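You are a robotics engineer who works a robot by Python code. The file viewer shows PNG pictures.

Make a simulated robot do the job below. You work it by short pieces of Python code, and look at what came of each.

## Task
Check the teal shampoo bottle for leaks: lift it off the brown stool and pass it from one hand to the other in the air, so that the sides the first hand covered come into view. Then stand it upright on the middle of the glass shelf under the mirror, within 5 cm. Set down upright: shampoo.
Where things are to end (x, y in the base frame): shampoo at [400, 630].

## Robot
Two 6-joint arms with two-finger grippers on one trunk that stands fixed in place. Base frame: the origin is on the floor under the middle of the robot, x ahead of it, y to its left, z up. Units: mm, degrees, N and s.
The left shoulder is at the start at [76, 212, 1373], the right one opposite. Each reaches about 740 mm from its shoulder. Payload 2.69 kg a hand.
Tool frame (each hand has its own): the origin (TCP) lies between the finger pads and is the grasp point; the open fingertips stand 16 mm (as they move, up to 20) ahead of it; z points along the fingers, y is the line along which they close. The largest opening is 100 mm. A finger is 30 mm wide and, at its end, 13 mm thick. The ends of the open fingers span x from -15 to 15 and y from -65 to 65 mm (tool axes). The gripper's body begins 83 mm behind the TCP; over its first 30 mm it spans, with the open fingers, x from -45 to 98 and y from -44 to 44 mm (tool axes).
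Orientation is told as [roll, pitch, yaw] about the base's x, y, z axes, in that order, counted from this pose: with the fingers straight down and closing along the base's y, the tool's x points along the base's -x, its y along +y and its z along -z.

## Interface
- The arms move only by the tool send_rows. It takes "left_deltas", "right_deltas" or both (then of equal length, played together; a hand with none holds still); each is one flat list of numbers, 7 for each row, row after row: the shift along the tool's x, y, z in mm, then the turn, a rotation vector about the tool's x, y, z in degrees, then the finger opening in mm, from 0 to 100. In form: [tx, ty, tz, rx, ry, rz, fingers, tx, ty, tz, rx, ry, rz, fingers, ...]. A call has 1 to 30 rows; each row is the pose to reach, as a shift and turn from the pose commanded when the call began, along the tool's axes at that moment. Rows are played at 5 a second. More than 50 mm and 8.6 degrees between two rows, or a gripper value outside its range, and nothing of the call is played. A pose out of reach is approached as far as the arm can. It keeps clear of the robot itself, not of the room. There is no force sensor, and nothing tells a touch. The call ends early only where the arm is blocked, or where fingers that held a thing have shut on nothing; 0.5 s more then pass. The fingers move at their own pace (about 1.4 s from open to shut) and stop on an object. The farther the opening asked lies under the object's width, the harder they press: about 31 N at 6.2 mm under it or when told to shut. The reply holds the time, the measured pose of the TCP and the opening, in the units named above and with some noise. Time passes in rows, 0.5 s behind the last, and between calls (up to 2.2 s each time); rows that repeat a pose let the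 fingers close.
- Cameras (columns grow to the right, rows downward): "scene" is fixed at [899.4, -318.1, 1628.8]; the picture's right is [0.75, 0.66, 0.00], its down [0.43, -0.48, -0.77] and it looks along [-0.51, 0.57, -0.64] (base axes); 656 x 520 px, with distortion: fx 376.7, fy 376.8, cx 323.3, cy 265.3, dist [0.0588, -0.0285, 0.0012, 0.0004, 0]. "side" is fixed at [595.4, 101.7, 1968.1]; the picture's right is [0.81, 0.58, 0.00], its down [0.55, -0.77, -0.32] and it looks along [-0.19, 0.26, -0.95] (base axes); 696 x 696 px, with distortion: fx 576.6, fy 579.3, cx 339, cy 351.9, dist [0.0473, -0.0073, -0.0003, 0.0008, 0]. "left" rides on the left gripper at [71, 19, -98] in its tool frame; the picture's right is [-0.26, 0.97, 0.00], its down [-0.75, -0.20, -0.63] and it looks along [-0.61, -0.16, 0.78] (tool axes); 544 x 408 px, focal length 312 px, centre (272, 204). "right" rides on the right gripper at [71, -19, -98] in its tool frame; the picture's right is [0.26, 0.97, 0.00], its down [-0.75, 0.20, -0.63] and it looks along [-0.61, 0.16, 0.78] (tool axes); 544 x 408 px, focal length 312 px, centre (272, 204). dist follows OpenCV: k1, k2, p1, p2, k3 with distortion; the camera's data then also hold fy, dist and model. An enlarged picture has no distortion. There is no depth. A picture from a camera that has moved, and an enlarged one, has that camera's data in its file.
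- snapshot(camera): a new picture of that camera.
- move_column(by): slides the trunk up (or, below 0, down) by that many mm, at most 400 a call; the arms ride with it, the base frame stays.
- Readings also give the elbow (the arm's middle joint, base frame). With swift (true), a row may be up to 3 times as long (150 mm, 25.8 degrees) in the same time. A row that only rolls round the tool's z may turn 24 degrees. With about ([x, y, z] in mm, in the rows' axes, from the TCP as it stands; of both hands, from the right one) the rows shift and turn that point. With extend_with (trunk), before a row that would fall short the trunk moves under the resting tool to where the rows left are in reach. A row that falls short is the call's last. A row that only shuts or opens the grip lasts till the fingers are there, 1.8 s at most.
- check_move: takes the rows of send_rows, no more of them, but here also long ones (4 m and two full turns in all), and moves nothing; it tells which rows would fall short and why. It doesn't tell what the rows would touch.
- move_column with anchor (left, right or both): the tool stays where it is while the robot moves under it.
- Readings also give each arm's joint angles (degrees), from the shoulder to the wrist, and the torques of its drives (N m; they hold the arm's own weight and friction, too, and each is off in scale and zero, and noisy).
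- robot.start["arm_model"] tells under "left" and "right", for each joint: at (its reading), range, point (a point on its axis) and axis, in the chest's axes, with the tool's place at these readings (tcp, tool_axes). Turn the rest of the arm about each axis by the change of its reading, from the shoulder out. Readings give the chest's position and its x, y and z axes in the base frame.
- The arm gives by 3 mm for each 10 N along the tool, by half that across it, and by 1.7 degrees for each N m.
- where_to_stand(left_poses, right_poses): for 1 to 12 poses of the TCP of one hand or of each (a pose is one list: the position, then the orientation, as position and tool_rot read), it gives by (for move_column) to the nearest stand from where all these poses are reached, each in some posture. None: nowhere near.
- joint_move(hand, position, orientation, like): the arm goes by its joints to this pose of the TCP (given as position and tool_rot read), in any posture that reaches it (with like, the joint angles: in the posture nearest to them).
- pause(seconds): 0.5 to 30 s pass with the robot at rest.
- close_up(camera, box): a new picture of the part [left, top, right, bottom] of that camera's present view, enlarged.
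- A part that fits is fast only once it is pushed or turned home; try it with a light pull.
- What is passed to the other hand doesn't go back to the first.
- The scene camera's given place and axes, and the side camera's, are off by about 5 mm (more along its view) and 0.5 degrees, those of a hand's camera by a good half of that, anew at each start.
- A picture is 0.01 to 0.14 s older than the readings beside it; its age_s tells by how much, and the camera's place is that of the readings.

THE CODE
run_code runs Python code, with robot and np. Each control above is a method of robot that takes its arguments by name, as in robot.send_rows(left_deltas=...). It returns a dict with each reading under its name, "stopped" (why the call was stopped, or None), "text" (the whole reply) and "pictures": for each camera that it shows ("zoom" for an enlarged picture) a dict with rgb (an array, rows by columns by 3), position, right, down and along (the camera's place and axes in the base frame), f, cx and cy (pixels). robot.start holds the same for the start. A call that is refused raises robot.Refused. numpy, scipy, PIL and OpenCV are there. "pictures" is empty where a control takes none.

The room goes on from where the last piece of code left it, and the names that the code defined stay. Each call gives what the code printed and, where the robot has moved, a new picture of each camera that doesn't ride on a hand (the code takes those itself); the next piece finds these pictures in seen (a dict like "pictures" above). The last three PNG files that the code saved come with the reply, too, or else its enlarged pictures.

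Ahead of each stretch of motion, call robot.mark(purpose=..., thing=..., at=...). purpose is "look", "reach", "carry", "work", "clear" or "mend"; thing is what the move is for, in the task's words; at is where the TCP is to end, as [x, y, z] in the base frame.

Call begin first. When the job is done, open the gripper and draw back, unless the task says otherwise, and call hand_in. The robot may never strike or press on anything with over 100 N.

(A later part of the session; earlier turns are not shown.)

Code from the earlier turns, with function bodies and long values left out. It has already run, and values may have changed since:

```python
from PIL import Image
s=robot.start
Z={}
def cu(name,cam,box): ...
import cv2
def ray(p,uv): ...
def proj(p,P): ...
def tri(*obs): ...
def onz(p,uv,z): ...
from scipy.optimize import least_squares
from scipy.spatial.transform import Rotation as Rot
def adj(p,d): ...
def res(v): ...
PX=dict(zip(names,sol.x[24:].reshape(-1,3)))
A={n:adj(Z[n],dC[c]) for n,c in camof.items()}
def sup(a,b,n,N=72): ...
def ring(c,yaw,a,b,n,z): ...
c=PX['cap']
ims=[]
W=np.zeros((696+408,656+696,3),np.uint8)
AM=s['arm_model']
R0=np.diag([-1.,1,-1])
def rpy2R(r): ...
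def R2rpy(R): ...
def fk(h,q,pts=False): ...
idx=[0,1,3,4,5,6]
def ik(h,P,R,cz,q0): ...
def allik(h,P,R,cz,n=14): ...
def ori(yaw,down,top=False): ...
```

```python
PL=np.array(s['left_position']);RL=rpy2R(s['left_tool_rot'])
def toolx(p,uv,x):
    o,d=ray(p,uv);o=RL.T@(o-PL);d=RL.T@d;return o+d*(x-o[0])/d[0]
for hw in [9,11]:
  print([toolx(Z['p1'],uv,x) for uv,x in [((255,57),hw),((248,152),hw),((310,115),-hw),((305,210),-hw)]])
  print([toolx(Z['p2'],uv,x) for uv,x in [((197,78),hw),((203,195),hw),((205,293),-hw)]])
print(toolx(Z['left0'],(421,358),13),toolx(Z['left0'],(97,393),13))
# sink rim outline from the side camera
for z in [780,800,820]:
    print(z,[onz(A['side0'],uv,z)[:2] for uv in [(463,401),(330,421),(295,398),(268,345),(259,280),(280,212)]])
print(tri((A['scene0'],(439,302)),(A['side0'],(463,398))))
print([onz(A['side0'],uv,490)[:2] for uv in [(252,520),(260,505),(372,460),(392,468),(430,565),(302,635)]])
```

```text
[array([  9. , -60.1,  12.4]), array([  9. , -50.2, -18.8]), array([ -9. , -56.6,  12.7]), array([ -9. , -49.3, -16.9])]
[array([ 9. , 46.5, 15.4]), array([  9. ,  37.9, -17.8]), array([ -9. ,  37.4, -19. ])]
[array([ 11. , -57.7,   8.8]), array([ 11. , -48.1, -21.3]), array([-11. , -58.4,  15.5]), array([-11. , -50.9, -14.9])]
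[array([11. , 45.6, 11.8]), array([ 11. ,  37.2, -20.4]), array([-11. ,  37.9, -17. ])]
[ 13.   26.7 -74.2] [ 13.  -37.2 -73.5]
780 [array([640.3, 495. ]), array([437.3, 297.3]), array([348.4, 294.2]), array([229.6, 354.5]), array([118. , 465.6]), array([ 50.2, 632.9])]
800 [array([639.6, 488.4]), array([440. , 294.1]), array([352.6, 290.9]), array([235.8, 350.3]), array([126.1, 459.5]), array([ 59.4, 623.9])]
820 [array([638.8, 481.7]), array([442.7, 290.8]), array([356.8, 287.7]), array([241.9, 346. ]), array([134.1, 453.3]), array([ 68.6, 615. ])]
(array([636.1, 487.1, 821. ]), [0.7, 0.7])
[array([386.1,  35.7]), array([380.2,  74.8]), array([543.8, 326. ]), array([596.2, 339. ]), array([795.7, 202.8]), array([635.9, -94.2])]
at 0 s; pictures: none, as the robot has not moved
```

```python
import time
def marg(h,q):
    rg=np.array(AM[h]['range'])[idx];v=q[idx];return min((v-rg[:,0]).min(),(rg[:,1]-v).min())
t0=time.time();out=[]
for x in [480,540,600]:
  for y in [-40,20,80]:
    for z in [-320,-220,-120]:
      for psi in [35,45,55]:
        qr,er=ik('right',[x,y,z+50],ori(psi,35),0,[20,-10,0,80,20,-50,-20])
        if er>.5:continue
        ql,el=ik('left',[x,y,z],ori(psi-90,15,True),0,[10,-10,0,80,40,-50,130])
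        ql2,el2=ik('left',[x,y,z],ori(psi-90,15,True),0,[10,-10,0,80,-120,50,-60])
        print(x,y,z,psi,'R',qr[idx],'L-',ql[idx] if el<.5 else None,'L+',ql2[idx] if el2<.5 else None)
print(time.time()-t0)
```

```text
480 -40 -320 55 R [ 15.9 -15.8 117.9  25.4 -94.3 -40.1] L- None L+ [  -4.   -22.8   86.2 -128.8   34.9  -81. ]
480 -40 -220 55 R [  29.1  -12.9  128.2   27.6 -110.3  -23.6] L- None L+ None
540 -40 -320 35 R [ 20.4 -22.6 106.4   4.7 -77.2 -29.8] L- [ 18.5 -15.7  87.6  45.5 -56.9 120.1] L+ [  20.5   -6.2   61.8 -107.5   45.7  -87.3]
540 -40 -320 45 R [ 22.8 -15.  105.9  18.  -82.2 -33. ] L- [ 13.8 -23.   90.6  33.7 -49.8 123.2] L+ [  15.3  -10.6   68.3 -115.7   36.9  -81.2]
540 -40 -320 55 R [ 25.8  -7.9 103.2  31.1 -85.5 -36.6] L- None L+ [  11.   -15.5   72.5 -125.2   28.   -75. ]
540 -40 -220 35 R [ 33.2 -21.3 115.5   2.4 -95.8 -20.5] L- [ 22.7 -19.7 104.   34.1 -71.  135.9] L+ [  24.1   -3.8   83.1 -123.4   56.   -58.3]
540 -40 -220 45 R [ 34.5 -12.8 115.4  18.1 -98.9 -20.8] L- None L+ [  19.5   -8.7   90.6 -136.5   51.5  -49.6]
540 -40 -220 55 R [ 36.2  -4.7 113.1  33.5 -99.4 -22.1] L- None L+ [  15.1  -15.1   96.4 -151.    47.6  -42.4]
540 -40 -120 35 R [  50.1  -14.1  118.7    7.7 -111.8   -6.9] L- [ 33.7 -19.4 113.4  28.8 -83.3 151.2] L+ [  34.8    0.8   94.9 -129.6   66.5  -35.9]
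540 -40 -120 45 R [  49.9   -5.4  118.9   25.7 -111.4   -5.2] L- None L+ [  31.5   -4.3  103.1 -144.4   66.4  -27.4]
540 -40 -120 55 R [  50.2    2.8  116.4   42.4 -108.2   -5.8] L- None L+ [  28.   -12.   109.6 -160.2   67.   -22.7]
540 20 -320 55 R [ 27.8 -19.   97.7  20.2 -82.5 -39.1] L- [  8.4 -21.2  97.8  29.1 -46.3 129.3] L+ [   9.6   -6.7   77.3 -119.1   32.4  -72.3]
540 20 -220 55 R [ 38.7 -17.6 107.2  20.3 -97.6 -26.7] L- None L+ [  14.8   -2.9   99.8 -141.6   49.3  -38.4]
540 20 -120 45 R [  52.7  -18.9  111.5   10.8 -108.2  -11.3] L- [ 29.4 -15.9 121.7  24.2 -83.5 156.4] L+ [  30.2    8.7  104.9 -132.8   64.9  -24.7]
540 20 -120 55 R [  53.4  -11.1  110.6   27.3 -108.5  -11.4] L- None L+ [  27.9    3.1  112.5 -148.7   67.1  -16.2]
540 80 -120 55 R [  56.5  -21.8  102.    15.7 -103.4  -14.9] L- [ 26.  -10.6 127.5  20.  -82.2 162.7] L+ [  26.5   18.3  112.3 -136.2   62.5  -12.3]
600 -40 -320 35 R [ 31.  -13.8  90.8  10.6 -69.4 -23.1] L- [ 32.5  -8.7  68.2  55.3 -48.3 117.4] L+ [  35.5   -3.8   37.9  -92.1   41.2 -100.9]
600 -40 -320 45 R [ 33.3  -7.7  89.3  24.  -73.3 -30. ] L- [ 27.5 -15.1  73.5  40.7 -40.8 126. ] L+ [  29.6   -7.4   47.4 -100.    30.9  -92.8]
600 -40 -320 55 R [ 36.5  -2.   85.2  36.7 -76.3 -37.4] L- [ 24.2 -21.7  74.3  24.7 -31.9 135.3] L+ [  25.6  -11.3   52.9 -109.    20.6  -84.9]
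600 -40 -220 35 R [ 41.  -11.9 100.4  10.2 -86.5 -14.5] L- [ 34.2 -11.1  87.2  41.5 -61.1 137.2] L+ [  35.9   -0.5   62.9 -114.1   49.2  -66.5]
600 -40 -220 45 R [ 42.4  -5.2  99.1  24.4 -88.3 -19. ] L- [ 30.3 -18.7  90.6  26.2 -56.1 142.6] L+ [  31.5   -3.8   71.9 -128.3   43.4  -53.6]
600 -40 -220 55 R [ 44.6   0.9  95.3  38.  -89.1 -24.5] L- None L+ [  28.1   -8.    79.3 -145.9   39.7  -39.3]
600 -40 -120 35 R [ 54.8  -6.2 103.4  15.1 -99.9  -4.2] L- [ 42.6 -10.1  97.2  36.2 -72.2 152.4] L+ [  44.     3.8   75.5 -122.7   58.6  -44. ]
600 -40 -120 45 R [ 55.2   0.4 102.1  30.  -99.3  -7.4] L- [ 39.9 -18.4 100.   19.8 -69.7 155.8] L+ [  40.8    0.4   84.8 -138.1   56.9  -31.2]
600 -40 -120 55 R [ 56.5   6.5  98.2  44.  -97.8 -12.5] L- None L+ [  38.3   -4.6   92.4 -155.    57.5  -20.2]
600 20 -320 35 R [ 33.7 -22.3  83.1   1.6 -63.8 -21.5] L- [ 29.8  -0.7  73.   62.5 -52.5 117.5] L+ [ 32.7   3.1  42.1 -89.8  47.  -98.9]
600 20 -320 45 R [ 36.  -16.6  82.9  15.1 -68.8 -29.5] L- [ 24.7  -7.   79.7  47.9 -45.7 126.4] L+ [ 26.8  -0.2  52.3 -97.3  36.6 -90.2]
600 20 -320 55 R [ 39.2 -10.9  79.8  28.  -72.7 -37. ] L- [ 21.1 -13.9  82.1  32.4 -38.1 134.7] L+ [  22.6   -3.8   59.  -107.1   26.7  -80.9]
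600 20 -220 35 R [ 43.7 -21.5  92.8   0.5 -81.1 -14.6] L- [ 31.7  -1.4  91.9  50.7 -63.5 138.4] L+ [  33.7    7.3   65.3 -106.4   52.9  -68. ]
600 20 -220 45 R [ 45.2 -15.2  92.7  14.4 -84.5 -20. ] L- [ 27.9  -8.9  96.6  35.  -59.8 144.3] L+ [  29.3    4.5   74.8 -119.4   46.3  -55.1]
600 20 -220 55 R [ 47.5  -9.1  90.1  28.  -86.6 -25.4] L- [ 25.2 -17.1  98.2  19.2 -54.8 149.1] L+ [  26.     1.    82.8 -136.2   42.2  -40.4]
600 20 -120 35 R [ 57.9 -16.3  95.7   4.8 -95.2  -5.2] L- [ 39.9   0.9 101.9  46.7 -73.3 154.6] L+ [  41.5   12.5   77.2 -113.3   60.4  -46.1]
600 20 -120 45 R [ 58.5 -10.1  95.7  19.1 -96.4  -9.2] L- [ 37.4  -7.3 106.1  29.9 -72.7 158.8] L+ [  38.4   10.1   86.9 -127.9   57.6  -32.3]
600 20 -120 55 R [ 59.7  -4.1  93.   33.2 -96.3 -13.8] L- [ 35.6 -16.3 107.4  13.1 -70.4 161. ] L+ [  36.2    6.3   95.3 -144.5   58.2  -19.4]
600 80 -320 55 R [ 43.2 -18.1  71.1  21.  -66.3 -35.6] L- [ 19.3  -4.6  86.6  41.2 -41.4 135.2] L+ [  21.     3.8   61.2 -100.    30.9  -81.8]
600 80 -220 45 R [ 48.8 -23.   83.5   6.5 -77.9 -18.8] L- [ 26.1   2.4  99.7  45.5 -60.1 146.1] L+ [  27.7   13.    74.6 -108.9   47.8  -58.6]
600 80 -220 55 R [ 51.2 -17.2  81.8  20.  -81.  -25.2] L- [ 23.4  -5.8 102.8  28.9 -57.  151.8] L+ [  24.4   10.5   83.2 -124.9   42.5  -43.1]
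600 80 -120 45 R [ 62.3 -18.3  86.6  10.9 -90.3  -8.9] L- [ 34.9   5.7 109.4  41.6 -71.5 162.1] L+ [  36.3   19.8   86.2 -116.4   56.7  -35.6]
600 80 -120 55 R [ 63.6 -12.6  84.9  24.6 -91.4 -14.4] L- [ 33.4  -3.3 112.2  24.2 -72.  165.4] L+ [  34.2   17.5   95.3 -132.9   56.1  -20.3]
2.581313371658325
at 0 s; pictures: none, as the robot has not moved
```

```python
from scipy.spatial.transform import Slerp
def lin(P0,Ra,P1,Rb,n):
    sl=Slerp([0,1],Rot.from_matrix([Ra,Rb]));return [(np.array(P0)+(np.array(P1)-np.array(P0))*t,sl(t).as_matrix()) for t in np.linspace(0,1,n+1)[1:]]
def sim(h,path,cz,q,show=True):
    for P,R in path:
        q,e=ik(h,P,R,cz,q)
        if show:print('  ',P,q[idx],round(e,1),'elbow',fk(h,q,True)[2][3]+[0,0,cz])
    return q
Rg=ori(17,35);G=np.array([620.3,-7.9,605])-6*np.array([.956,.292,0])
for cz in [960,1000,1020,1040]:
  for back,up in [(0,0),(60,0),(90,0),(60,50),(40,80)]:
    print(cz,back,up,ik('right',G-back*Rg[:,2]+[0,0,up],Rg,cz,[30,-20,0,55,-20,-30,7]))
PR=np.array(s['right_position']);RR=rpy2R(s['right_tool_rot'])
print('left start->pre')
RLh=ori(-45,15);H=np.array([590,0,1100.])
sim('left',lin(PL,RL,H-110*RLh[:,2],RLh,12),1372,s['left_joint angles'])
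print('left carry')
sim('left',lin(H,RLh,[402,632,1170],ori(45,15),12),1372,[27,-9,0,90,40,-55,-45]);
```

```text
960 0 0 (array([ 30.2, -22.3,   0. ,  61.7, -20. , -36.9,   3.3]), np.float64(3.0188621049948836e-11))
960 60 0 (array([ 22.7, -23. ,   0. ,  85.5,  -7.3, -54.8, -13. ]), np.float64(24.656668652831662))
960 90 0 (array([ 19.8, -23. ,   0. ,  95.7,  -3.4, -63.6, -17.2]), np.float64(35.215974743725525))
960 60 50 (array([ 27. , -23. ,   0. ,  93.2,  -7.3, -66.9, -11.8]), np.float64(28.925426880624943))
960 40 80 (array([ 31.3, -23. ,   0. ,  90.5,  -9.8, -67.7,  -8.4]), np.float64(23.218896609257495))
1000 0 0 (array([ 31.6, -20.2,   0. ,  49. , -24.2, -25.9,  10.8]), np.float64(4.674533409315336e-13))
1000 60 0 (array([ 20.4, -23. ,   0. ,  77.6,  -9.1, -44.3, -12. ]), np.float64(17.98877413809335))
1000 90 0 (array([ 16.7, -23. ,   0. ,  88.8,  -3.3, -53.2, -18.5]), np.float64(30.0687500924494))
1000 60 50 (array([ 23.4, -23. ,   0. ,  87.2,  -7.2, -57.3, -12.9]), np.float64(25.859247438250776))
1000 40 80 (array([ 27.6, -23. ,   0. ,  85.1,  -9.7, -58.7,  -9.3]), np.float64(21.263282538900743))
1020 0 0 (array([ 33.4, -18.7,   0. ,  39.7, -30.6, -18.8,  19.6]), np.float64(1.9960904984356426e-13))
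1020 60 0 (array([ 19.8, -23. ,   0. ,  72.8, -11.1, -38.6, -10.3]), np.float64(13.43721963992029))
1020 90 0 (array([ 15.6, -23. ,   0. ,  84.7,  -3.9, -47.8, -18.5]), np.float64(26.43478408926184))
1020 60 50 (array([ 22. , -23. ,   0. ,  83.7,  -7.6, -52.2, -13. ]), np.float64(23.273316091693527))
1020 40 80 (array([ 26.1, -23. ,   0. ,  81.9, -10.1, -53.8,  -9.3]), np.float64(19.238753229837183))
1040 0 0 (array([ 36.7, -14.8,   0. ,  23.3, -64.1,  -7.2,  57.6]), np.float64(3.217209444553588e-13))
1040 60 0 (array([ 19.4, -23. ,   0. ,  67.5, -14.3, -32.8,  -7.1]), np.float64(7.903164838793568))
1040 90 0 (array([ 14.9, -23. ,   0. ,  80.2,  -5. , -42.2, -17.8]), np.float64(22.05631331908284))
1040 60 50 (array([ 20.9, -23. ,   0. ,  79.8,  -8.4, -47. , -12.5]), np.float64(19.945754543486252))
1040 40 80 (array([ 24.8, -23. ,   0. ,  78.2, -10.9, -48.8,  -8.9]), np.float64(16.47280700703929))
left start->pre
   [ 272.7  269.2 1326.1] [  14.8  128.4  127.3  -51.1   73.6 -149.8] 0.0 elbow [  74.7  436.4 1554.7]
   [ 294.7  251.5 1308.2] [   8.8  132.1  130.1  -52.3   58.8 -152.8] 0.0 elbow [  81.3  424.6 1567.9]
   [ 316.7  233.9 1290.2] [   1.4  136.9  132.5  -53.3   42.4 -156.1] 0.0 elbow [  94.3  408.3 1582.9]
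   [ 338.8  216.2 1272.2] [  -7.6  142.9  134.2  -53.2   24.5 -160.3] 0.0 elbow [ 116.6  387.  1596.9]
   [ 360.8  198.6 1254.3] [ -17.4  147.   134.9  -50.1    7.1 -168.9] 3.7 elbow [ 145.3  373.4 1598.4]
   [ 382.8  181.  1236.3] [ -25.8  147.   135.5  -54.3   -8.2 -172. ] 18.5 elbow [ 166.4  377.1 1586.2]
   [ 404.8  163.3 1218.3] [ -33.1  147.   134.5  -61.3  -20.7 -172. ] 41.4 elbow [ 183.   381.1 1573.5]
   [ 426.8  145.7 1200.3] [ -38.5  147.   132.6  -67.3  -29.8 -172. ] 69.3 elbow [ 194.1  384.4 1562.8]
   [ 448.8  128.  1182.4] [ -42.   147.   130.4  -72.   -36.2 -172. ] 100.8 elbow [ 200.8  386.7 1555.2]
   [ 470.8  110.4 1164.4] [ -44.4  147.   128.4  -75.8  -40.8 -172. ] 134.5 elbow [ 205.   388.4 1550. ]
   [ 492.9   92.8 1146.4] [ -45.9  147.   126.5  -79.   -44.3 -172. ] 169.9 elbow [ 207.6  389.4 1546.4]
   [ 514.9   75.1 1128.5] [ -47.   147.   124.7  -81.6  -47.  -172. ] 206.3 elbow [ 209.3  390.2 1544.1]
left carry
   [ 574.3   52.7 1105.8] [ 17.2 -11.4 101.   31.2 -53.9 -38.6] 0.0 elbow [ 176.5  149.2 1109.5]
   [ 558.7  105.3 1111.7] [ 11.7  -8.9 109.4  26.8 -53.6 -32.2] 0.0 elbow [ 153.1  164.2 1098.7]
   [ 543.   158.  1117.5] [  7.1  -5.1 115.6  22.6 -52.2 -24.6] 0.0 elbow [ 132.4  184.8 1090.9]
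   [ 527.3  210.7 1123.3] [  3.1  -0.1 120.   17.9 -49.8 -15.5] 0.0 elbow [ 113.3  211.3 1086.3]
   [ 511.7  263.3 1129.2] [ -0.5   6.2 122.4  12.3 -46.9  -4.3] 0.0 elbow [  94.8  243.4 1085.9]
   [ 496.  316. 1135.] [ -3.9  13.6 122.9   5.4 -43.8   9.2] 0.0 elbow [  76.6  280.2 1091.4]
   [ 480.3  368.7 1140.8] [ -7.2  22.  121.6  -2.6 -41.2  25.3] 0.0 elbow [  58.9  320.2 1104.4]
   [ 464.7  421.3 1146.7] [-10.5  31.2 118.6 -11.  -39.7  43.2] 0.0 elbow [  42.7  361.  1125.9]
   [ 449.   474.  1152.5] [-13.6  40.6 114.5 -18.2 -39.8  61.1] 0.0 elbow [  29.8  398.8 1155. ]
   [ 433.3  526.7 1158.3] [-16.4  49.3 109.7 -22.5 -41.3  76.6] 0.0 elbow [  21.9  429.5 1187.5]
   [ 417.7  579.3 1164.2] [-18.5  56.7 104.1 -23.7 -43.1  88.3] 0.0 elbow [  19.7  451.6 1217.9]
   [ 402.  632. 1170.] [-19.1  62.2  97.5 -22.3 -44.4  95.9] 0.0 elbow [  23.   465.7 1241.2]
at 0 s; pictures: none, as the robot has not moved
```

```python
CMD={'left':(PL.copy(),RL.copy()),'right':(PR.copy(),RR.copy())}
def ease(n):
    t=np.linspace(0,1,n+1)[1:];return 0.35*t+0.65*(3*t*t-2*t**3)
def curve(pts,Ra,Rb,n):
    from math import comb
    pts=np.array(pts,float);k=len(pts)-1;sl=Slerp([0,1],Rot.from_matrix([Ra,Rb]))
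    return [(sum(comb(k,i)*u**i*(1-u)**(k-i)*pts[i] for i in range(k+1)),sl(min(u,1)).as_matrix()) for u in ease(n)]
def rows(h,path,g):
    P0,Ra=CMD[h];g=np.broadcast_to(g,len(path));o=[]
    for (P,R),w in zip(path,g):
        o+=list(Ra.T@(P-P0))+list(Rot.from_matrix(Ra.T@R).as_rotvec(degrees=True))+[w]
    return [round(float(v),3) for v in o]
def steps(h,path):
    p=[CMD[h]]+path
    return max(np.linalg.norm(a[0]-b[0]) for a,b in zip(p,p[1:])),max(np.degrees(Rot.from_matrix(a[1].T@b[1]).magnitude()) for a,b in zip(p,p[1:]))
def go(**kw):
    global last
    a={h+'_deltas':rows(h,*v) for h,v in kw.items()}
    last=robot.send_rows(**a);print(last['text'])
    for h,v in kw.items():
        CMD[h]=v[0][-1] if not last['stopped'] else (np.array(last[h+'_position']),rpy2R(last[h+'_tool_rot']))
    return last
Rpre=ori(27,35);Ppre=G-80*Rpre[:,2];DROP=360
p1=curve([PR,Ppre+[0,0,DROP]],RR,Rpre,11);print(steps('right',p1))
q=sim('right',p1,1372,s['right_joint angles'])
print();q=sim('right',curve([Ppre,G],Rpre,ori(17.5,35),5),1372-DROP,q)
print(robot.check_move(right_deltas=rows('right',p1+curve([Ppre+[0,0,DROP],G+[0,0,DROP]],Rpre,ori(17.5,35),5),100))['text'])
print(robot.where_to_stand(right_poses=[list(map(float,np.r_[G,R2rpy(Rg)])),list(map(float,np.r_[Ppre,R2rpy(Rpre)]))])['text'])
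def onplane(p,uv,n,dv):
    o,d=ray(p,uv);n=np.array(n);return o+d*(dv-o@n)/(d@n)
print('wall shelf',onplane(A['scene0'],(222,186),[-.709,.705,0],420),'rod',onplane(A['scene0'],(205,14),[-.709,.705,0],450),onplane(A['scene0'],(415,12),[-.709,.705,0],450))
print('left wall foot',[onz(A['side0'],uv,0)@[-.709,.705,0] for uv in [(100,340),(240,319)]])
```

```text
(np.float64(22.913502637596128), np.float64(7.311659354729313))
   [ 562.8 -202.8 1090.1] [  51.6    5.3   67.3   10.6 -113.7   13. ] 0.0 elbow [ 322.3 -199.1 1214.9]
   [ 562.3 -190.2 1084. ] [  48.4    3.2   72.5    8.6 -111.6   11.6] 0.0 elbow [ 310.8 -192.6 1200. ]
   [ 561.6 -174.1 1076.2] [  44.5    0.2   77.9    5.8 -108.1    9.4] 0.0 elbow [ 295.4 -182.8 1183.2]
   [ 560.9 -155.5 1067.2] [  40.1   -3.4   82.8    2.4 -102.9    6.1] 0.0 elbow [ 276.5 -169.9 1166.6]
   [ 560.1 -135.4 1057.4] [ 35.4  -7.5  86.6  -0.9 -96.    1.9] 0.0 elbow [ 254.8 -154.9 1151.8]
   [ 559.2 -114.8 1047.4] [ 30.7 -11.5  89.1  -3.5 -87.8  -2.9] 0.0 elbow [ 232.1 -139.3 1140.1]
   [ 558.4  -94.7 1037.7] [ 26.3 -15.3  90.2  -4.9 -78.8  -8.1] 0.0 elbow [ 210.3 -125.  1132.1]
   [ 557.7  -76.1 1028.7] [ 22.4 -18.3  90.2  -4.7 -69.8 -13.5] 0.0 elbow [ 191.7 -113.5 1127.2]
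   [ 557.   -60.  1020.9] [ 19.4 -20.4  89.3  -3.3 -61.9 -18.7] 0.0 elbow [ 177.7 -105.4 1124.5]
   [ 556.5  -47.5 1014.8] [ 17.3 -21.6  88.1  -1.2 -55.6 -23.2] 0.0 elbow [ 168.4 -100.5 1123.1]
   [ 556.2  -39.4 1010.9] [ 16.2 -22.3  87.1   0.6 -51.7 -26.4] 0.0 elbow [ 163.5  -98.2 1122.4]

   [564.2 -35.3 644.6] [ 17.7 -22.1  82.8  -1.2 -48.2 -23.6] 0.0 elbow [169.5 -98.1 764.6]
   [577.7 -28.4 634. ] [ 20.7 -21.7  74.9  -4.9 -42.  -17.8] 0.0 elbow [181.2 -98.4 769.1]
   [593.  -20.6 621.9] [ 24.7 -21.   64.4 -10.5 -34.6  -8.9] 0.0 elbow [197.2 -99.2 776. ]
   [606.5 -13.7 611.3] [ 29.2 -20.1  53.  -18.  -27.3   2.7] 0.0 elbow [ 214.6 -100.3  784.8]
   [614.6  -9.7 605. ] [ 32.5 -19.3  44.3 -25.5 -22.2  13.2] 0.0 elbow [ 227.4 -101.4  792.1]
right hand would fall short: row 7, 8, 9, 10, 11, 12, 13, 14, 15, 16 (row 7: the arm would meet the robot's body; short by 22.0 mm and 7.0 degrees; the last pose is in reach with the trunk moved by -400.0 mm; with extend_with the robot looks for a place from which the rows are in reach)
by: -800.0
wall shelf [-218.3  376.2  942.1] rod [-208.2  429.  1464.3] [ 217.8  857.4 1461.5]
left wall foot [np.float64(493.73391680045967), np.float64(491.45687915011143)]
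at 0 s; pictures: scene, side
```

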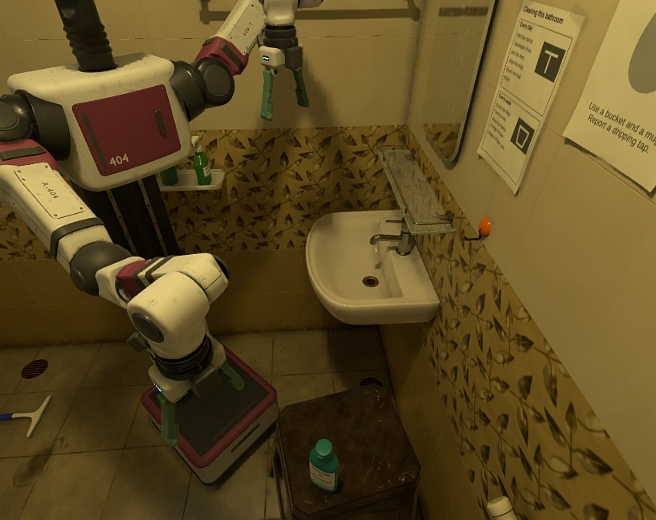

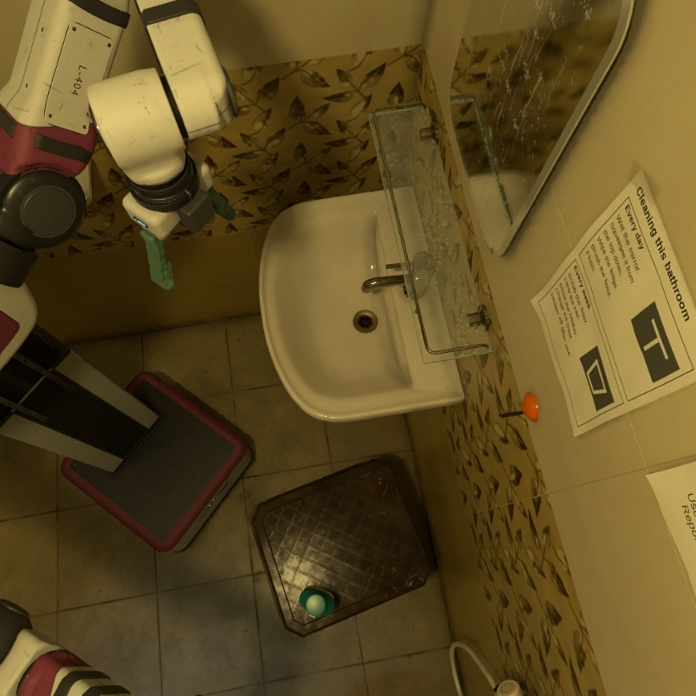

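```python
t0=time.time()
for cz in [1000,950,900,850,800,750,700]:
  for dn in [0,10,20,30,40,50]:
    Rt=ori(17.5,dn);Pt=G+[0,0,1372-cz]
    sols=allik('right',G,Rt,cz,8)
    tx=robot.check_move(right_deltas=rows('right',[(Pt,Rt)],100))['text'] if sols else ''
    print(cz,dn,[q[idx] for q in sols],tx[:150])
print(time.time()-t0)
```

```text
1000 0 [] 
1000 10 [array([ 26.3, -15.7,  54.3,  61.1,  -1.1, -74. ]), array([ 29.6, -18.4,  39.6,  10.8,  11.7, -24.5])] right hand would fall short: row 1 (row 1: the arm would meet the robot's body; short by 131.0 mm and 45.0 degrees; the last pose is in reach with the
1000 20 [] 
1000 30 [array([ 29.7, -19.8,  47.5, -27.2, -17.8,  12.9])] right hand would fall short: row 1 (row 1: the arm would meet the robot's body; short by 111.0 mm and 29.0 degrees; the last pose is in reach with the
1000 40 [array([ 34. , -19.9,  49.5, -20.4, -33.4,   8.2])] right hand would fall short: row 1 (row 1: the arm would meet the robot's body; short by 96.0 mm and 21.0 degrees; the last pose is in reach with the 
1000 50 [array([ 40.8, -18.8,  45.5, -16.5, -45.4,   9. ])] right hand would fall short: row 1 (row 1: the arm would meet the robot's body; short by 76.0 mm and 14.0 degrees; the last pose is in reach with the 
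950 0 [array([ 26.3, -19.6,  44.8,  -4.4,  18.7, -11.9]), array([  23.2,   -9.5,   62. ,  123.3,   -8.6, -131.2])] right hand would fall short: row 1 (row 1: the arm would meet the robot's body; short by 125.0 mm and 52.0 degrees; the last pose is in reach with the
950 10 [] 
950 20 [array([  24.4,   -7.5,   61.7, -161.7,   16.6,  154.7]), array([ 24.4, -22.6,  61.5, -19.3, -16.4,   0.1])] right hand would fall short: row 1 (row 1: the arm would meet the robot's body; short by 109.0 mm and 36.0 degrees; another posture of the arm reaches
950 30 [array([ 27.8, -22.9,  64.5, -18.8, -32.4,   0.2])] right hand would fall short: row 1 (row 1: the arm would meet the robot's body; short by 99.0 mm and 28.0 degrees; the last pose is in reach with the 
950 40 [array([ 33.2, -22. ,  63.6, -18. , -46.3,   2.4])] right hand would fall short: row 1 (row 1: the arm would meet the robot's body; short by 86.0 mm and 21.0 degrees; the last pose is in reach with the 
950 50 [array([ 40.2, -20.2,  59. , -15.5, -58. ,   5.2])] right hand would fall short: row 1 (row 1: the arm would meet the robot's body; short by 69.0 mm and 13.0 degrees; the last pose is in reach with the 
900 0 [array([ 22. , -22.4,  59.7, -20.9,   7.5,   1. ]), array([ 20.2, -22.4,  74.1,  31.7,  -7.1, -51.6])] right hand would fall short: row 1 (row 1: the arm would meet the robot's body; short by 118.0 mm and 52.0 degrees; the last pose is in reach with the
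900 10 [array([  21.8,  -11.5,   61.5, -125. ,    6.4,  114.5])] right hand would fall short: row 1 (row 1: the arm would meet the robot's body; short by 110.0 mm and 43.0 degrees; the last pose is in reach with the
900 20 [] 
900 30 [] 
900 40 [] 
900 50 [array([ 42.3, -21. ,  67.9, -15. , -68.6,   3.7])] right hand would fall short: row 1 (row 1: the arm would meet the robot's body; short by 61.0 mm and 12.0 degrees; the last pose is in reach with the 
850 0 [array([ 21. , -21.7,  65.4, -59. ,   4.1,  39.6])] right hand would fall short: row 1 (row 1: the arm would meet the robot's body; short by 116.0 mm and 51.0 degrees; the last pose is in reach with the
850 10 [array([  22.5,   -8.9,   80.6, -164. ,   23.9,  157. ])] right hand would fall short: row 1 (row 1: the arm would meet the robot's body; short by 108.0 mm and 42.0 degrees; another posture of the arm reaches
850 20 [] 
850 30 [] 
850 40 [] 
850 50 [array([ 46.3, -20.9,  74.1, -14. , -78.2,   3.6])] right hand would fall short: row 1 (row 1: the arm would meet the robot's body; short by 54.0 mm and 11.0 degrees; the last pose is in reach with the 
800 0 [array([  22.5,   -9.9,   81.2, -152. ,   15.7,  144.9])] right hand would fall short: row 1 (row 1: the arm would meet the robot's body; short by 119.0 mm and 49.0 degrees; the last pose is in reach with the
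800 10 [] 
800 20 [] 
800 30 [] 
800 40 [] 
800 50 [array([ 51.6, -19.8,  78.1, -12.3, -86.9,   4.5])] right hand would fall short: row 1 (row 1: the arm would meet the robot's body; short by 47.0 mm and 9.0 degrees; the last pose is in reach with the t
750 0 [] 
750 10 [] 
750 20 [] 
750 30 [] 
750 40 [array([ 50.5, -21.7,  87.4, -14.7, -85.1,   2.2])] right hand would fall short: row 1 (row 1: the arm would meet the robot's body; short by 63.0 mm and 14.0 degrees; the last pose is in reach with the 
750 50 [array([ 58. , -17.8,  80.2,  -9.6, -94.7,   6.4])] right hand would fall short: row 1 (row 1: the arm would meet the robot's body; short by 31.0 mm and 5.0 degrees; the last pose is in reach with the t
700 0 [] 
700 10 [] 
700 20 [] 
700 30 [array([ 50.6, -23. ,  94.2, -16. , -81.7,   0.4])] right hand would fall short: row 1 (row 1: the arm would meet the robot's body; short by 78.0 mm and 18.0 degrees; the last pose is in reach with the 
700 40 [array([ 57.9, -19. ,  88.5, -11.9, -92.8,   4.8])] right hand would fall short: row 1 (row 1: joint 5 at its end (1 is at the shoulder); short by 257.0 mm and 49.0 degrees; the last pose is in reach wi
700 50 [array([  65.2,  -15. ,   80.6,   -5.9, -101.4,    9. ])] right hand would fall short: row 1 (row 1: joint 5 at its end (1 is at the shoulder); short by 266.0 mm and 41.0 degrees; another posture of the arm r
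15.076743125915527
at 0 s; pictures: scene, side
```

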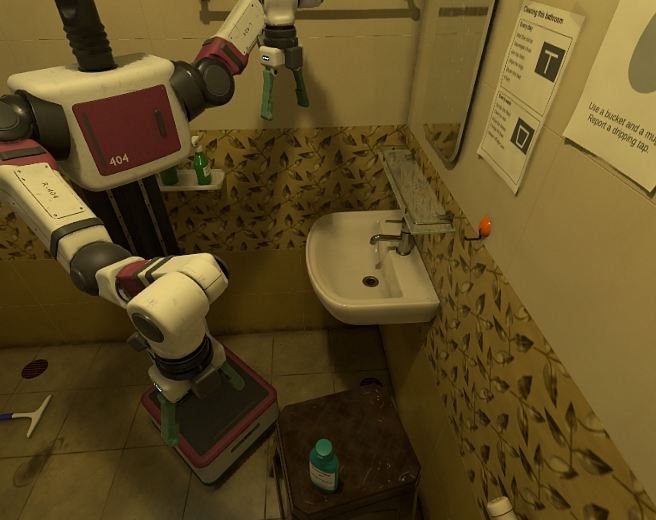

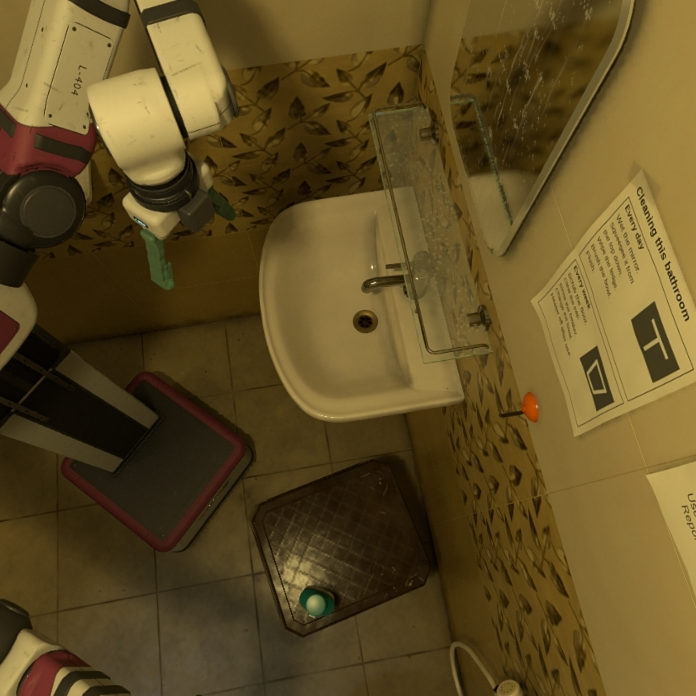

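```python
def smin(h,q):
    T,R=fk(h,q);J=[]
    for i in idx:
        q2=np.array(q,float);q2[i]+=.01;T2,R2=fk(h,q2)
        J.append(np.r_[T2-T,200*Rot.from_matrix(R2@R.T).as_rotvec()]/np.radians(.01))
    J=np.array(J);return round(float(np.linalg.svd(J)[1][-1]*np.sign(np.linalg.det(J))))
for cz in [1020,990,960,920]:
  for dn in [10,15,20,25,30,35]:
    for yw in [17.5,21]:
      Rt=ori(yw,dn)
      q,e=ik('right',G,Rt,cz,[25,-8,0,60,-150,16,145])
      if e>.5:continue
      Rp=ori(yw+5,dn);q2,e2=ik('right',G-80*Rp[:,2],Rp,cz,q)
      print(cz,dn,yw,q[idx],smin('right',q),'| pre',q2[idx],smin('right',q2),round(e2,1))
```

```text
1020 30 17.5 [  31.5   -5.9   42.2 -164.    13.   159.2] 17 | pre [  12.2   -6.4   79.  -158.6   35.1  148. ] 50 0.0
1020 30 21 [  32.    -6.    36.4 -139.4    9.8  132.9] 7 | pre [  13.3   -4.2   76.8 -151.3   35.7  141.8] 48 0.0
1020 35 21 [  33.2   -4.8   43.  -161.2   21.2  155.9] 28 | pre [  16.1   -3.9   79.8 -158.9   44.7  150.2] 63 0.0
990 15 21 [ 27.3 -18.1  43.9 -17.8   3.6   2.5] 11 | pre [   7.8   -9.7   66.8 -101.3   19.1   86.2] 22 0.0
990 20 21 [ 27.3 -16.6  41.7 -48.7   1.2  34.5] 7 | pre [   9.    -6.2   74.3 -129.8   24.7  118.7] 27 0.0
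990 25 17.5 [  27.5   -6.7   51.6 -162.1   14.   155.9] 19 | pre [   9.8   -7.    82.9 -154.1   32.8  143.6] 45 0.0
990 25 21 [  27.9   -6.5   46.6 -140.4   11.8  133.1] 11 | pre [  10.9   -4.6   80.7 -146.6   33.8  137.6] 43 0.0
990 30 21 [  29.1   -5.3   53.1 -160.3   22.8  154.2] 32 | pre [  13.6   -4.1   84.7 -155.7   43.   147.7] 59 0.0
960 10 21 [ 24.9 -18.5  48.1 -29.1   6.7  12.7] 17 | pre [  6.5 -11.5  69.5 -92.5  20.   76.7] 25 0.0
960 15 21 [ 24.7 -16.7  47.5 -57.8   3.7  42.6] 10 | pre [   7.3   -7.6   76.4 -120.8   23.3  109.1] 25 0.0
960 20 17.5 [  24.8   -7.5   57.6 -157.3   13.1  150.2] 16 | pre [   7.9   -7.7   85.6 -148.6   30.1  138.1] 39 0.0
960 20 21 [  25.2   -7.6   52.8 -134.6   11.5  126.4] 10 | pre [   9.1   -5.3   83.5 -141.    31.5  132.3] 38 0.0
960 25 21 [  26.3   -5.9   60.2 -158.    22.8  151.5] 31 | pre [  11.6   -4.3   88.4 -152.    40.8  144.9] 55 0.0
920 10 17.5 [ 22.3 -20.8  57.1 -49.1  -0.   30.7] 7 | pre [   4.9  -11.4   82.  -121.7   20.5  108.1] 21 0.0
920 10 21 [ 22.5 -16.1  54.4 -73.3   6.   58.1] 11 | pre [   6.3   -8.7   80.9 -116.7   23.7  105.6] 26 0.0
920 15 17.5 [  22.8   -8.3   65.8 -156.4   14.7  148.8] 18 | pre [   6.7   -8.5   90.1 -145.1   29.6  135.1] 37 0.0
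920 15 21 [  23.2   -7.9   61.9 -138.    14.   130. ] 13 | pre [   8.    -5.8   88.2 -137.7   31.2  130.2] 37 0.0
920 20 21 [  24.3   -6.5   68.6 -157.6   24.7  151.2] 34 | pre [  10.5   -4.4   93.6 -149.6   40.5  144. ] 53 0.0
at 0 s; pictures: none, as the robot has not moved
```

```python
def branches(h,P,R,cz):
    out=[]
    for j5 in [-150,-90,-30,30,90,150]:
      for j6 in [-35,35]:
       for off in [0]:
        best=None
        for j7 in [-j5,(-j5+360)%360-180]:
            q0=np.array([20,-5,0,60,j5,j6,np.clip(j7,-170,170)],float)
            a=Rot.from_matrix(fk(h,q0)[1]@R.T).magnitude()
            if best is None or a<best[0]:best=(a,q0)
        q,e=ik(h,P,R,cz,best[1])
        if e<.5 and not any(abs(q-o).max()<3 for o in out):out.append(q)
    return out
for cz in [1080,1050,1020,990,960]:
  for dn in [-5,0,5,10,15]:
    for yw in [14,17.5,21]:
      Rt=ori(yw,dn,True)
      for q in branches('right',G,Rt,cz):
        if q[1]<-12:continue
        q2,e2=ik('right',G-75*Rt[:,2],Rt,cz,q)
        print(cz,dn,yw,q[idx],smin('right',q),'| pre',q2[idx],smin('right',q2),round(e2,1))
```

```text
1020 10 21 [ 38.2  -3.7  21.1 159.4 -24.   18. ] -2 | pre [  7.3 -18.2  77.8  51.6 -15.8 108.5] -28 0.0
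1020 15 14 [ 29.3  -9.2  47.1 129.5   0.4  44.3] 7 | pre [  9.4 -13.6  67.7 164.    1.    0.9] 8 23.1
990 5 17.5 [ 30.   -5.6  38.8 160.4 -18.2  15.3] -13 | pre [  4.9 -20.4  81.8  60.6 -13.3  98.2] -22 0.0
990 5 21 [ 28.   -6.2  48.2 133.1 -13.6  41.5] -5 | pre [  5.6 -17.7  82.2  62.  -17.2  99.4] -26 0.0
990 10 14 [ 26.3  -8.4  51.7 147.7  -3.4  25.9] 4 | pre [  8.1 -14.3  69.9 164.   -3.5   0.6] 1 25.9
960 -5 21 [ 32.1  -4.   34.1 160.8 -31.7  16.4] -16 | pre [  7.4  -9.3  75.8 116.1 -20.3  54.4] -15 0.0
960 0 17.5 [ 26.4  -6.5  49.4 153.9 -16.5  21. ] -12 | pre [  3.9 -19.3  85.3  73.6 -14.8  87.1] -20 0.0
960 0 21 [ 25.   -7.3  57.1 126.1 -13.4  47.9] -6 | pre [  4.7 -16.8  85.5  72.9 -18.3  90.5] -24 0.0
at 0 s; pictures: none, as the robot has not moved
```

```python
for x in [520,560,600]:
  for y in [20,50,80]:
    for z in [-340,-280]:
      for psi in [35,42,50]:
        qr,er=ik('right',[x-4,y-4,z+50],ori(psi,27,True),0,[20,-5,0,80,-150,50,-30])
        ql,el=ik('left',[x,y,z],ori(psi-90,12),0,[10,-10,0,80,40,-50,-50])
        Rp=ori(psi-90,12);qp,ep=ik('left',np.array([x,y,z])-100*Rp[:,2],Rp,0,ql)
        Rp=ori(psi,27,True);qb,eb=ik('right',np.array([x,y,z+50])-110*Rp[:,2],Rp,0,qr)
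        if max(er,el,ep,eb)<.5 and min(qr[1],ql[1],qp[1],qb[1])>-8:print(x,y,z,psi,'R',qr[idx],qb[idx],'L',ql[idx],qp[idx])
Rg=ori(20.5,27,True);Rpre=ori(23,27,True);Ppre=G-90*Rpre[:,2]
for cz in [975,985,1000]:
  q,e=ik('right',Ppre,Rpre,cz,[10,-5,0,80,-150,40,-30]);print(cz,q,e);q=sim('right',curve([Ppre,G],Rpre,Rg,4),cz,q);print(smin('right',q))
print(robot.where_to_stand(right_poses=[list(map(float,np.r_[G,R2rpy(Rg)])),list(map(float,np.r_[Ppre,R2rpy(Rpre)]))])['text'])
```

```text
560 20 -340 42 R [  21.5   -4.8   82.2 -143.4   52.2  -44.9] [  12.     4.4  110.3 -139.8   68.2  -33. ] L [ 17.1  -7.1  84.6  56.3 -47.8 -62.9] [  3.    1.1 107.3  60.4 -56.1 -55.5]
560 20 -280 35 R [  23.8   -7.3   96.6 -157.7   62.4  -27.8] [  17.5    0.4  123.8 -152.6   81.5  -18. ] L [ 20.7  -4.1  93.4  55.8 -59.3 -53.6] [  9.4   9.2 112.5  65.5 -63.1 -45.4]
560 50 -340 50 R [  25.8   -5.8   74.5 -137.4   53.5  -53.3] [  16.8    4.2  102.2 -133.5   69.3  -40.6] L [ 13.   -7.9  89.5  50.1 -43.  -57.5] [ -2.3  -1.6 112.4  53.5 -51.9 -51.9]
600 20 -340 35 R [  27.7   -4.7   74.2 -149.6   44.9  -36.8] [  15.5   -0.   106.8 -149.8   65.2  -28.1] L [ 30.6   0.7  65.3  72.8 -49.  -73.1] [ 15.9   9.8  90.6  74.2 -56.8 -61.9]
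600 20 -340 42 R [  29.9   -2.1   69.1 -138.5   46.7  -47.1] [  18.8    6.3  100.2 -137.9   64.4  -34. ] L [ 26.3  -3.4  71.8  62.9 -43.3 -66.2] [ 10.6   3.4  98.1  62.5 -53.1 -56.1]
600 20 -280 35 R [  31.6   -3.5   84.5 -154.3   56.7  -27. ] [  23.6    3.5  113.8 -150.8   76.5  -17.4] L [ 29.   -0.7  80.9  61.  -54.7 -56.6] [ 16.7  10.7 102.5  67.7 -60.8 -47.8]
600 20 -280 42 R [  33.5   -0.4   79.5 -143.9   57.2  -35.4] [  26.1   10.1  107.  -138.6   73.5  -22.4] L [ 25.6  -5.4  85.5  50.6 -50.4 -51.1] [ 12.1   3.2 109.2  54.9 -59.4 -42.9]
600 50 -340 42 R [  31.4   -5.9   66.6 -142.7   44.7  -45.9] [  19.3    0.1   99.9 -143.7   65.2  -34.7] L [ 25.4   0.8  73.2  67.1 -44.9 -66.5] [ 10.3   9.4  97.6  68.8 -52.1 -56.5]
600 50 -340 50 R [  34.6   -3.2   59.9 -131.    47.7  -57.5] [  23.6    5.9   91.4 -131.1   65.3  -42.8] L [ 21.5  -4.3  78.1  55.  -38.5 -59. ] [  5.2   0.8 104.   54.5 -48.8 -51. ]
600 50 -280 42 R [  34.9   -4.7   77.5 -148.4   55.8  -34.6] [  26.7    3.2  106.8 -144.9   75.   -23.7] L [ 24.7  -0.5  87.   55.3 -51.3 -50.9] [ 11.5  10.3 109.   61.3 -57.1 -42.4]
600 50 -280 50 R [  37.6   -1.6   70.9 -137.1   57.1  -44.7] [  30.1    9.2   98.  -132.    73.   -31.4] L [ 21.6  -6.4  90.6  42.6 -46.6 -44.9] [  7.2   0.2 114.8  46.1 -56.7 -38.5]
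600 80 -340 50 R [  36.5   -6.6   56.6 -134.1   44.8  -56.8] [  24.3    0.6   90.8 -136.5   65.4  -42.7] L [ 20.8   0.2  79.3  59.7 -39.8 -59.3] [  5.    7.3 103.7  60.5 -47.2 -50.5]
600 80 -280 50 R [  39.3   -5.5   68.2 -140.9   55.   -43.9] [  30.9    3.4   97.6 -137.7   73.7  -31.6] L [ 20.8  -1.1  91.9  47.5 -47.2 -44.5] [  6.6   7.8 114.6  52.1 -53.9 -36.7]
975 [   9.5   -6.6    0.    91.3 -159.1   42.3  -30.5] 6.252141517718755e-13
   [554.7 -35.1 638.1] [  12.4   -6.6   86.  -159.7   39.1  -29.7] 0.0 elbow [ 157.  -175.6  701.2]
   [577.7 -25.3 625.4] [  17.4   -6.4   76.3 -160.4   33.4  -28.3] 0.0 elbow [ 180.6 -173.9  709.5]
   [600.6 -15.6 612.7] [  23.2   -6.1   65.1 -160.5   26.8  -26.9] 0.0 elbow [ 206.8 -171.9  721.4]
   [614.6  -9.7 605. ] [  27.4   -5.8   56.9 -159.9   22.1  -26.5] 0.0 elbow [ 224.6 -170.   731.3]
31
985 [   9.3   -6.6    0.    89.  -157.8   39.9  -32.1] 4.386222963236654e-13
   [554.7 -35.1 638.1] [  12.2   -6.6   83.5 -158.3   36.7  -31.4] 0.0 elbow [ 156.2 -175.9  710.9]
   [577.7 -25.3 625.4] [  17.4   -6.4   73.5 -158.8   30.8  -30.1] 0.0 elbow [ 180.7 -174.2  719.5]
   [600.6 -15.6 612.7] [  23.5   -6.    61.7 -158.3   23.9  -29.3] 0.0 elbow [ 208.1 -172.   732. ]
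   [614.6  -9.7 605. ] [  27.9   -5.8   52.9 -156.6   18.7  -29.8] 0.0 elbow [ 226.9 -169.7  742.7]
24
1000 [   9.    -6.5    0.    85.2 -155.6   36.2  -34.9] 3.148171861889795e-13
   [554.7 -35.1 638.1] [  12.1   -6.5   79.5 -155.9   32.9  -34.3] 0.0 elbow [ 155.8 -176.3  725.7]
   [577.7 -25.3 625.4] [  17.6   -6.3   68.9 -155.7   26.7  -33.6] 0.0 elbow [ 181.8 -174.5  734.8]
   [600.6 -15.6 612.7] [  24.2   -6.    55.9 -153.2   19.1  -34.5] 0.0 elbow [ 211.1 -171.5  748.6]
   [614.6  -9.7 605. ] [  29.1   -6.1   45.2 -147.    12.6  -39.7] 0.0 elbow [ 231.5 -167.5  760.9]
13
by: -800.0
at 0 s; pictures: scene, side
```

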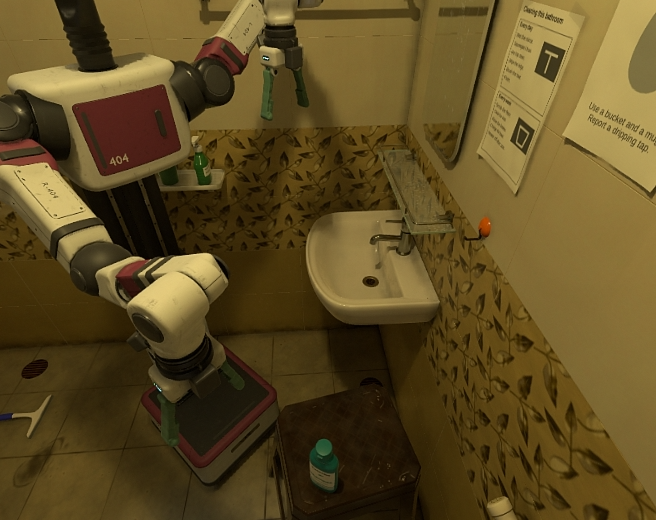

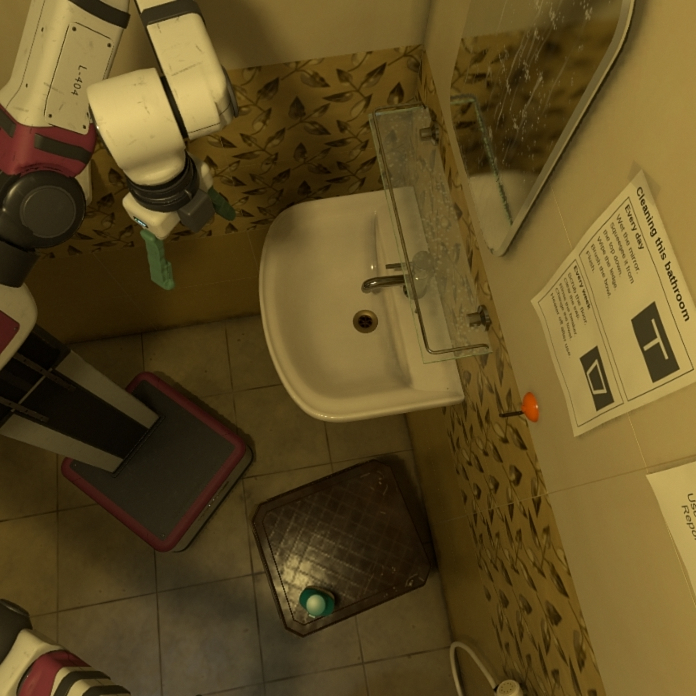

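```python
DROP=400
for dn in [22,24,26]:
  Rg=ori(20.5,dn,True);Rpre=ori(23.5,dn,True);Ppre=G-90*Rpre[:,2]
  q,e=ik('right',Ppre,Rpre,972,[10,-5,0,80,-150,40,-30]);q2,e=ik('right',G,Rg,972,q);print(dn,q,q2,smin('right',q2))
  for P,R in [(Ppre,Rpre),(G,Rg)]:
    print('   ',robot.check_move(right_deltas=rows('right',[(P+[0,0,DROP],R)],100))['text'])
```

```text
22 [   7.1   -6.8    0.    87.3 -149.1   33.2  -41. ] [  26.1   -7.1    0.    51.3 -140.6   11.8  -47.1] 11
    right hand would fall short: row 1 (row 1: the arm would meet the robot's body; short by 32.0 mm and 28.0 degrees; another posture of the arm reaches the last pose; with extend_with the robot looks for a place from which the rows are in reach)
    right hand would fall short: row 1 (row 1: the arm would meet the robot's body; short by 37.0 mm and 26.0 degrees; another posture of the arm reaches the last pose; with extend_with the robot looks for a place from which the rows are in reach)
24 [   8.1   -6.5    0.    89.3 -153.5   37.2  -36.1] [  26.5   -6.2    0.    54.9 -152.4   16.9  -34.4] 20
    right hand would fall short: row 1 (row 1: the arm would meet the robot's body; short by 33.0 mm and 29.0 degrees; another posture of the arm reaches the last pose; with extend_with the robot looks for a place from which the rows are in reach)
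    right hand would fall short: row 1 (row 1: the arm would meet the robot's body; short by 37.0 mm and 27.0 degrees; another posture of the arm reaches the last pose; with extend_with the robot looks for a place from which the rows are in reach)
26 [   9.2   -6.3    0.    91.  -157.    41.2  -32.2] [  26.9   -5.9    0.    57.2 -158.5   21.1  -28. ] 29
    right hand would fall short: row 1 (row 1: the arm would meet the robot's body; short by 34.0 mm and 30.0 degrees; another posture of the arm reaches the last pose; with extend_with the robot looks for a place from which the rows are in reach)
    right hand would fall short: row 1 (row 1: the arm would meet the robot's body; short by 38.0 mm and 27.0 degrees; another posture of the arm reaches the last pose; with extend_with the robot looks for a place from which the rows are in reach)
at 0 s; pictures: scene, side
```

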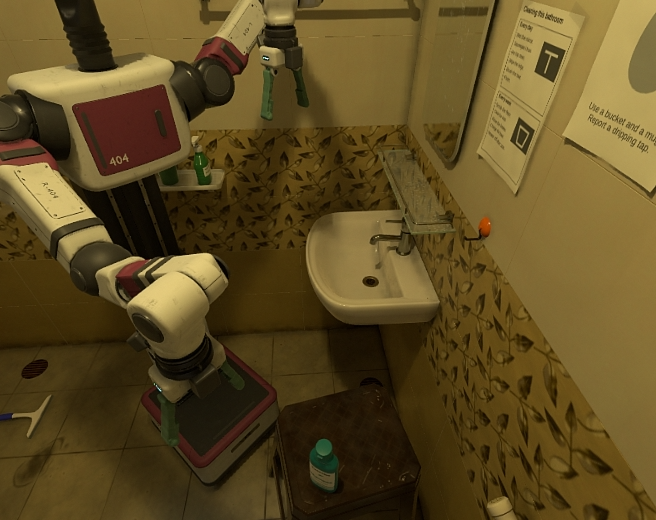

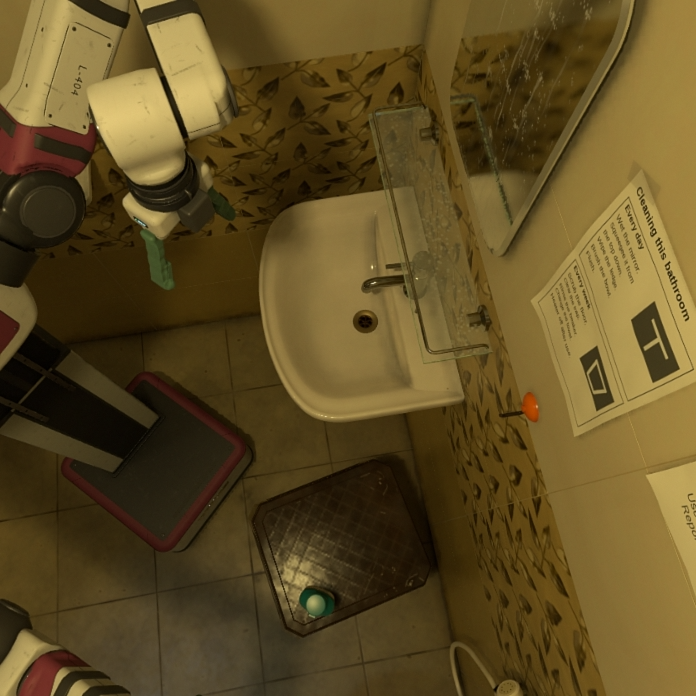

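```python
Rg=ori(20.5,25,True);Rpre=ori(23.5,25,True);Ppre=G-95*Rpre[:,2]
q,e=ik('right',Ppre,Rpre,972,[10,-5,0,80,-150,40,-30])
L=lambda v:[round(float(x),2) for x in v]
print(Ppre,q,[fk('right',np.array(s['right_joint angles'])*(1-t)+q*t)[0]+[0,0,1372] for t in np.linspace(0,1,6)])
robot.mark(purpose='reach',thing='teal shampoo bottle',at=L(G))
last=robot.joint_move(hand='right',position=L(Ppre+[0,0,DROP]),orientation=L(R2rpy(Rpre)),like=L(q));print(last['text'])
CMD['right']=(Ppre+[0,0,DROP],Rpre)
def col(by,**k):
    global last
    last=robot.move_column(by=by,**k);print(last['text'])
    for h in CMD:CMD[h]=(CMD[h][0]+[0,0,by],CMD[h][1])
def snap(name,c):
    p=robot.snapshot(camera=c)['pictures'][c];Z[name]=p;Image.fromarray(p['rgb']).save(name+'.png');return p
if not last['stopped'] and np.linalg.norm(np.array(last['right_position'])-CMD['right'][0])<6 and abs(last['right_joint angles'][4]-q[4])<15:
    col(-DROP);snap('r1','right')
```

```text
[535.6 -44.  645.1] [   7.8   -6.4    0.    91.8 -155.4   40.1  -34. ] [array([ 562.1, -212.5, 1095.3]), array([ 628.2, -289.7, 1117.6]), array([ 647.6, -304.1, 1208.1]), array([ 632.1, -215.1, 1265.8]), array([ 598.8,  -91.1, 1205.4]), array([ 535.6,  -44. , 1045.1])]
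time: 4.4
left_position: [250.9, 287.0, 1344.0]
left_tool_rot: [0.0, 0.0, 0.1]
left_grip_width: 100.1
left_joint angles: [19.4, 125.7, 0.0, 124.2, -49.6, 86.8, -147.2]
left_joint torques: [5.47, 6.11, 0.09, -2.62, 0.74, 0.08, 0.01]
left_elbow: [71.2, 443.6, 1541.3]
right_position: [536.5, -44.6, 1043.4]
right_tool_rot: [-0.5, 64.9, -157.1]
right_grip_width: 100.3
right_joint angles: [7.8, -6.4, 0.0, 91.9, -155.6, 40.2, -33.6]
right_joint torques: [8.06, -0.88, 1.26, 3.34, 0.89, -0.42, -0.12]
right_elbow: [137.7, -178.2, 1091.3]
trunk travel left (down, up): [-930.0, 10.0]
chest position: [0.1, -0.3, 1372.2]
chest axes: [[1.0, 0.0, -0.0002], [0.0, 1.0, -0.0001], [0.0002, 0.0001, 1.0]]
time: 9.6
left_position: [251.0, 286.7, 944.6]
left_tool_rot: [0.0, 0.0, 0.1]
left_grip_width: 100.1
left_joint angles: [19.5, 125.8, 0.0, 124.0, -49.5, 87.0, -147.3]
left_joint torques: [5.18, 6.79, 0.09, -2.63, 0.75, 0.06, -0.01]
left_elbow: [72.1, 442.5, 1145.4]
right_position: [536.3, -42.8, 645.1]
right_tool_rot: [-0.6, 64.9, -157.2]
right_grip_width: 100.3
right_joint angles: [7.8, -6.5, 0.0, 92.2, -155.7, 40.5, -33.4]
right_joint torques: [6.83, -2.24, 0.95, 3.68, 0.8, -0.48, -0.11]
right_elbow: [135.1, -180.2, 692.8]
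trunk travel left (down, up): [-530.0, 410.0]
chest position: [0.1, 0.5, 972.5]
chest axes: [[1.0, 0.0, -0.0001], [0.0, 1.0, -0.0002], [0.0001, 0.0002, 1.0]]
at 10 s; pictures: scene, side, r1.png
```

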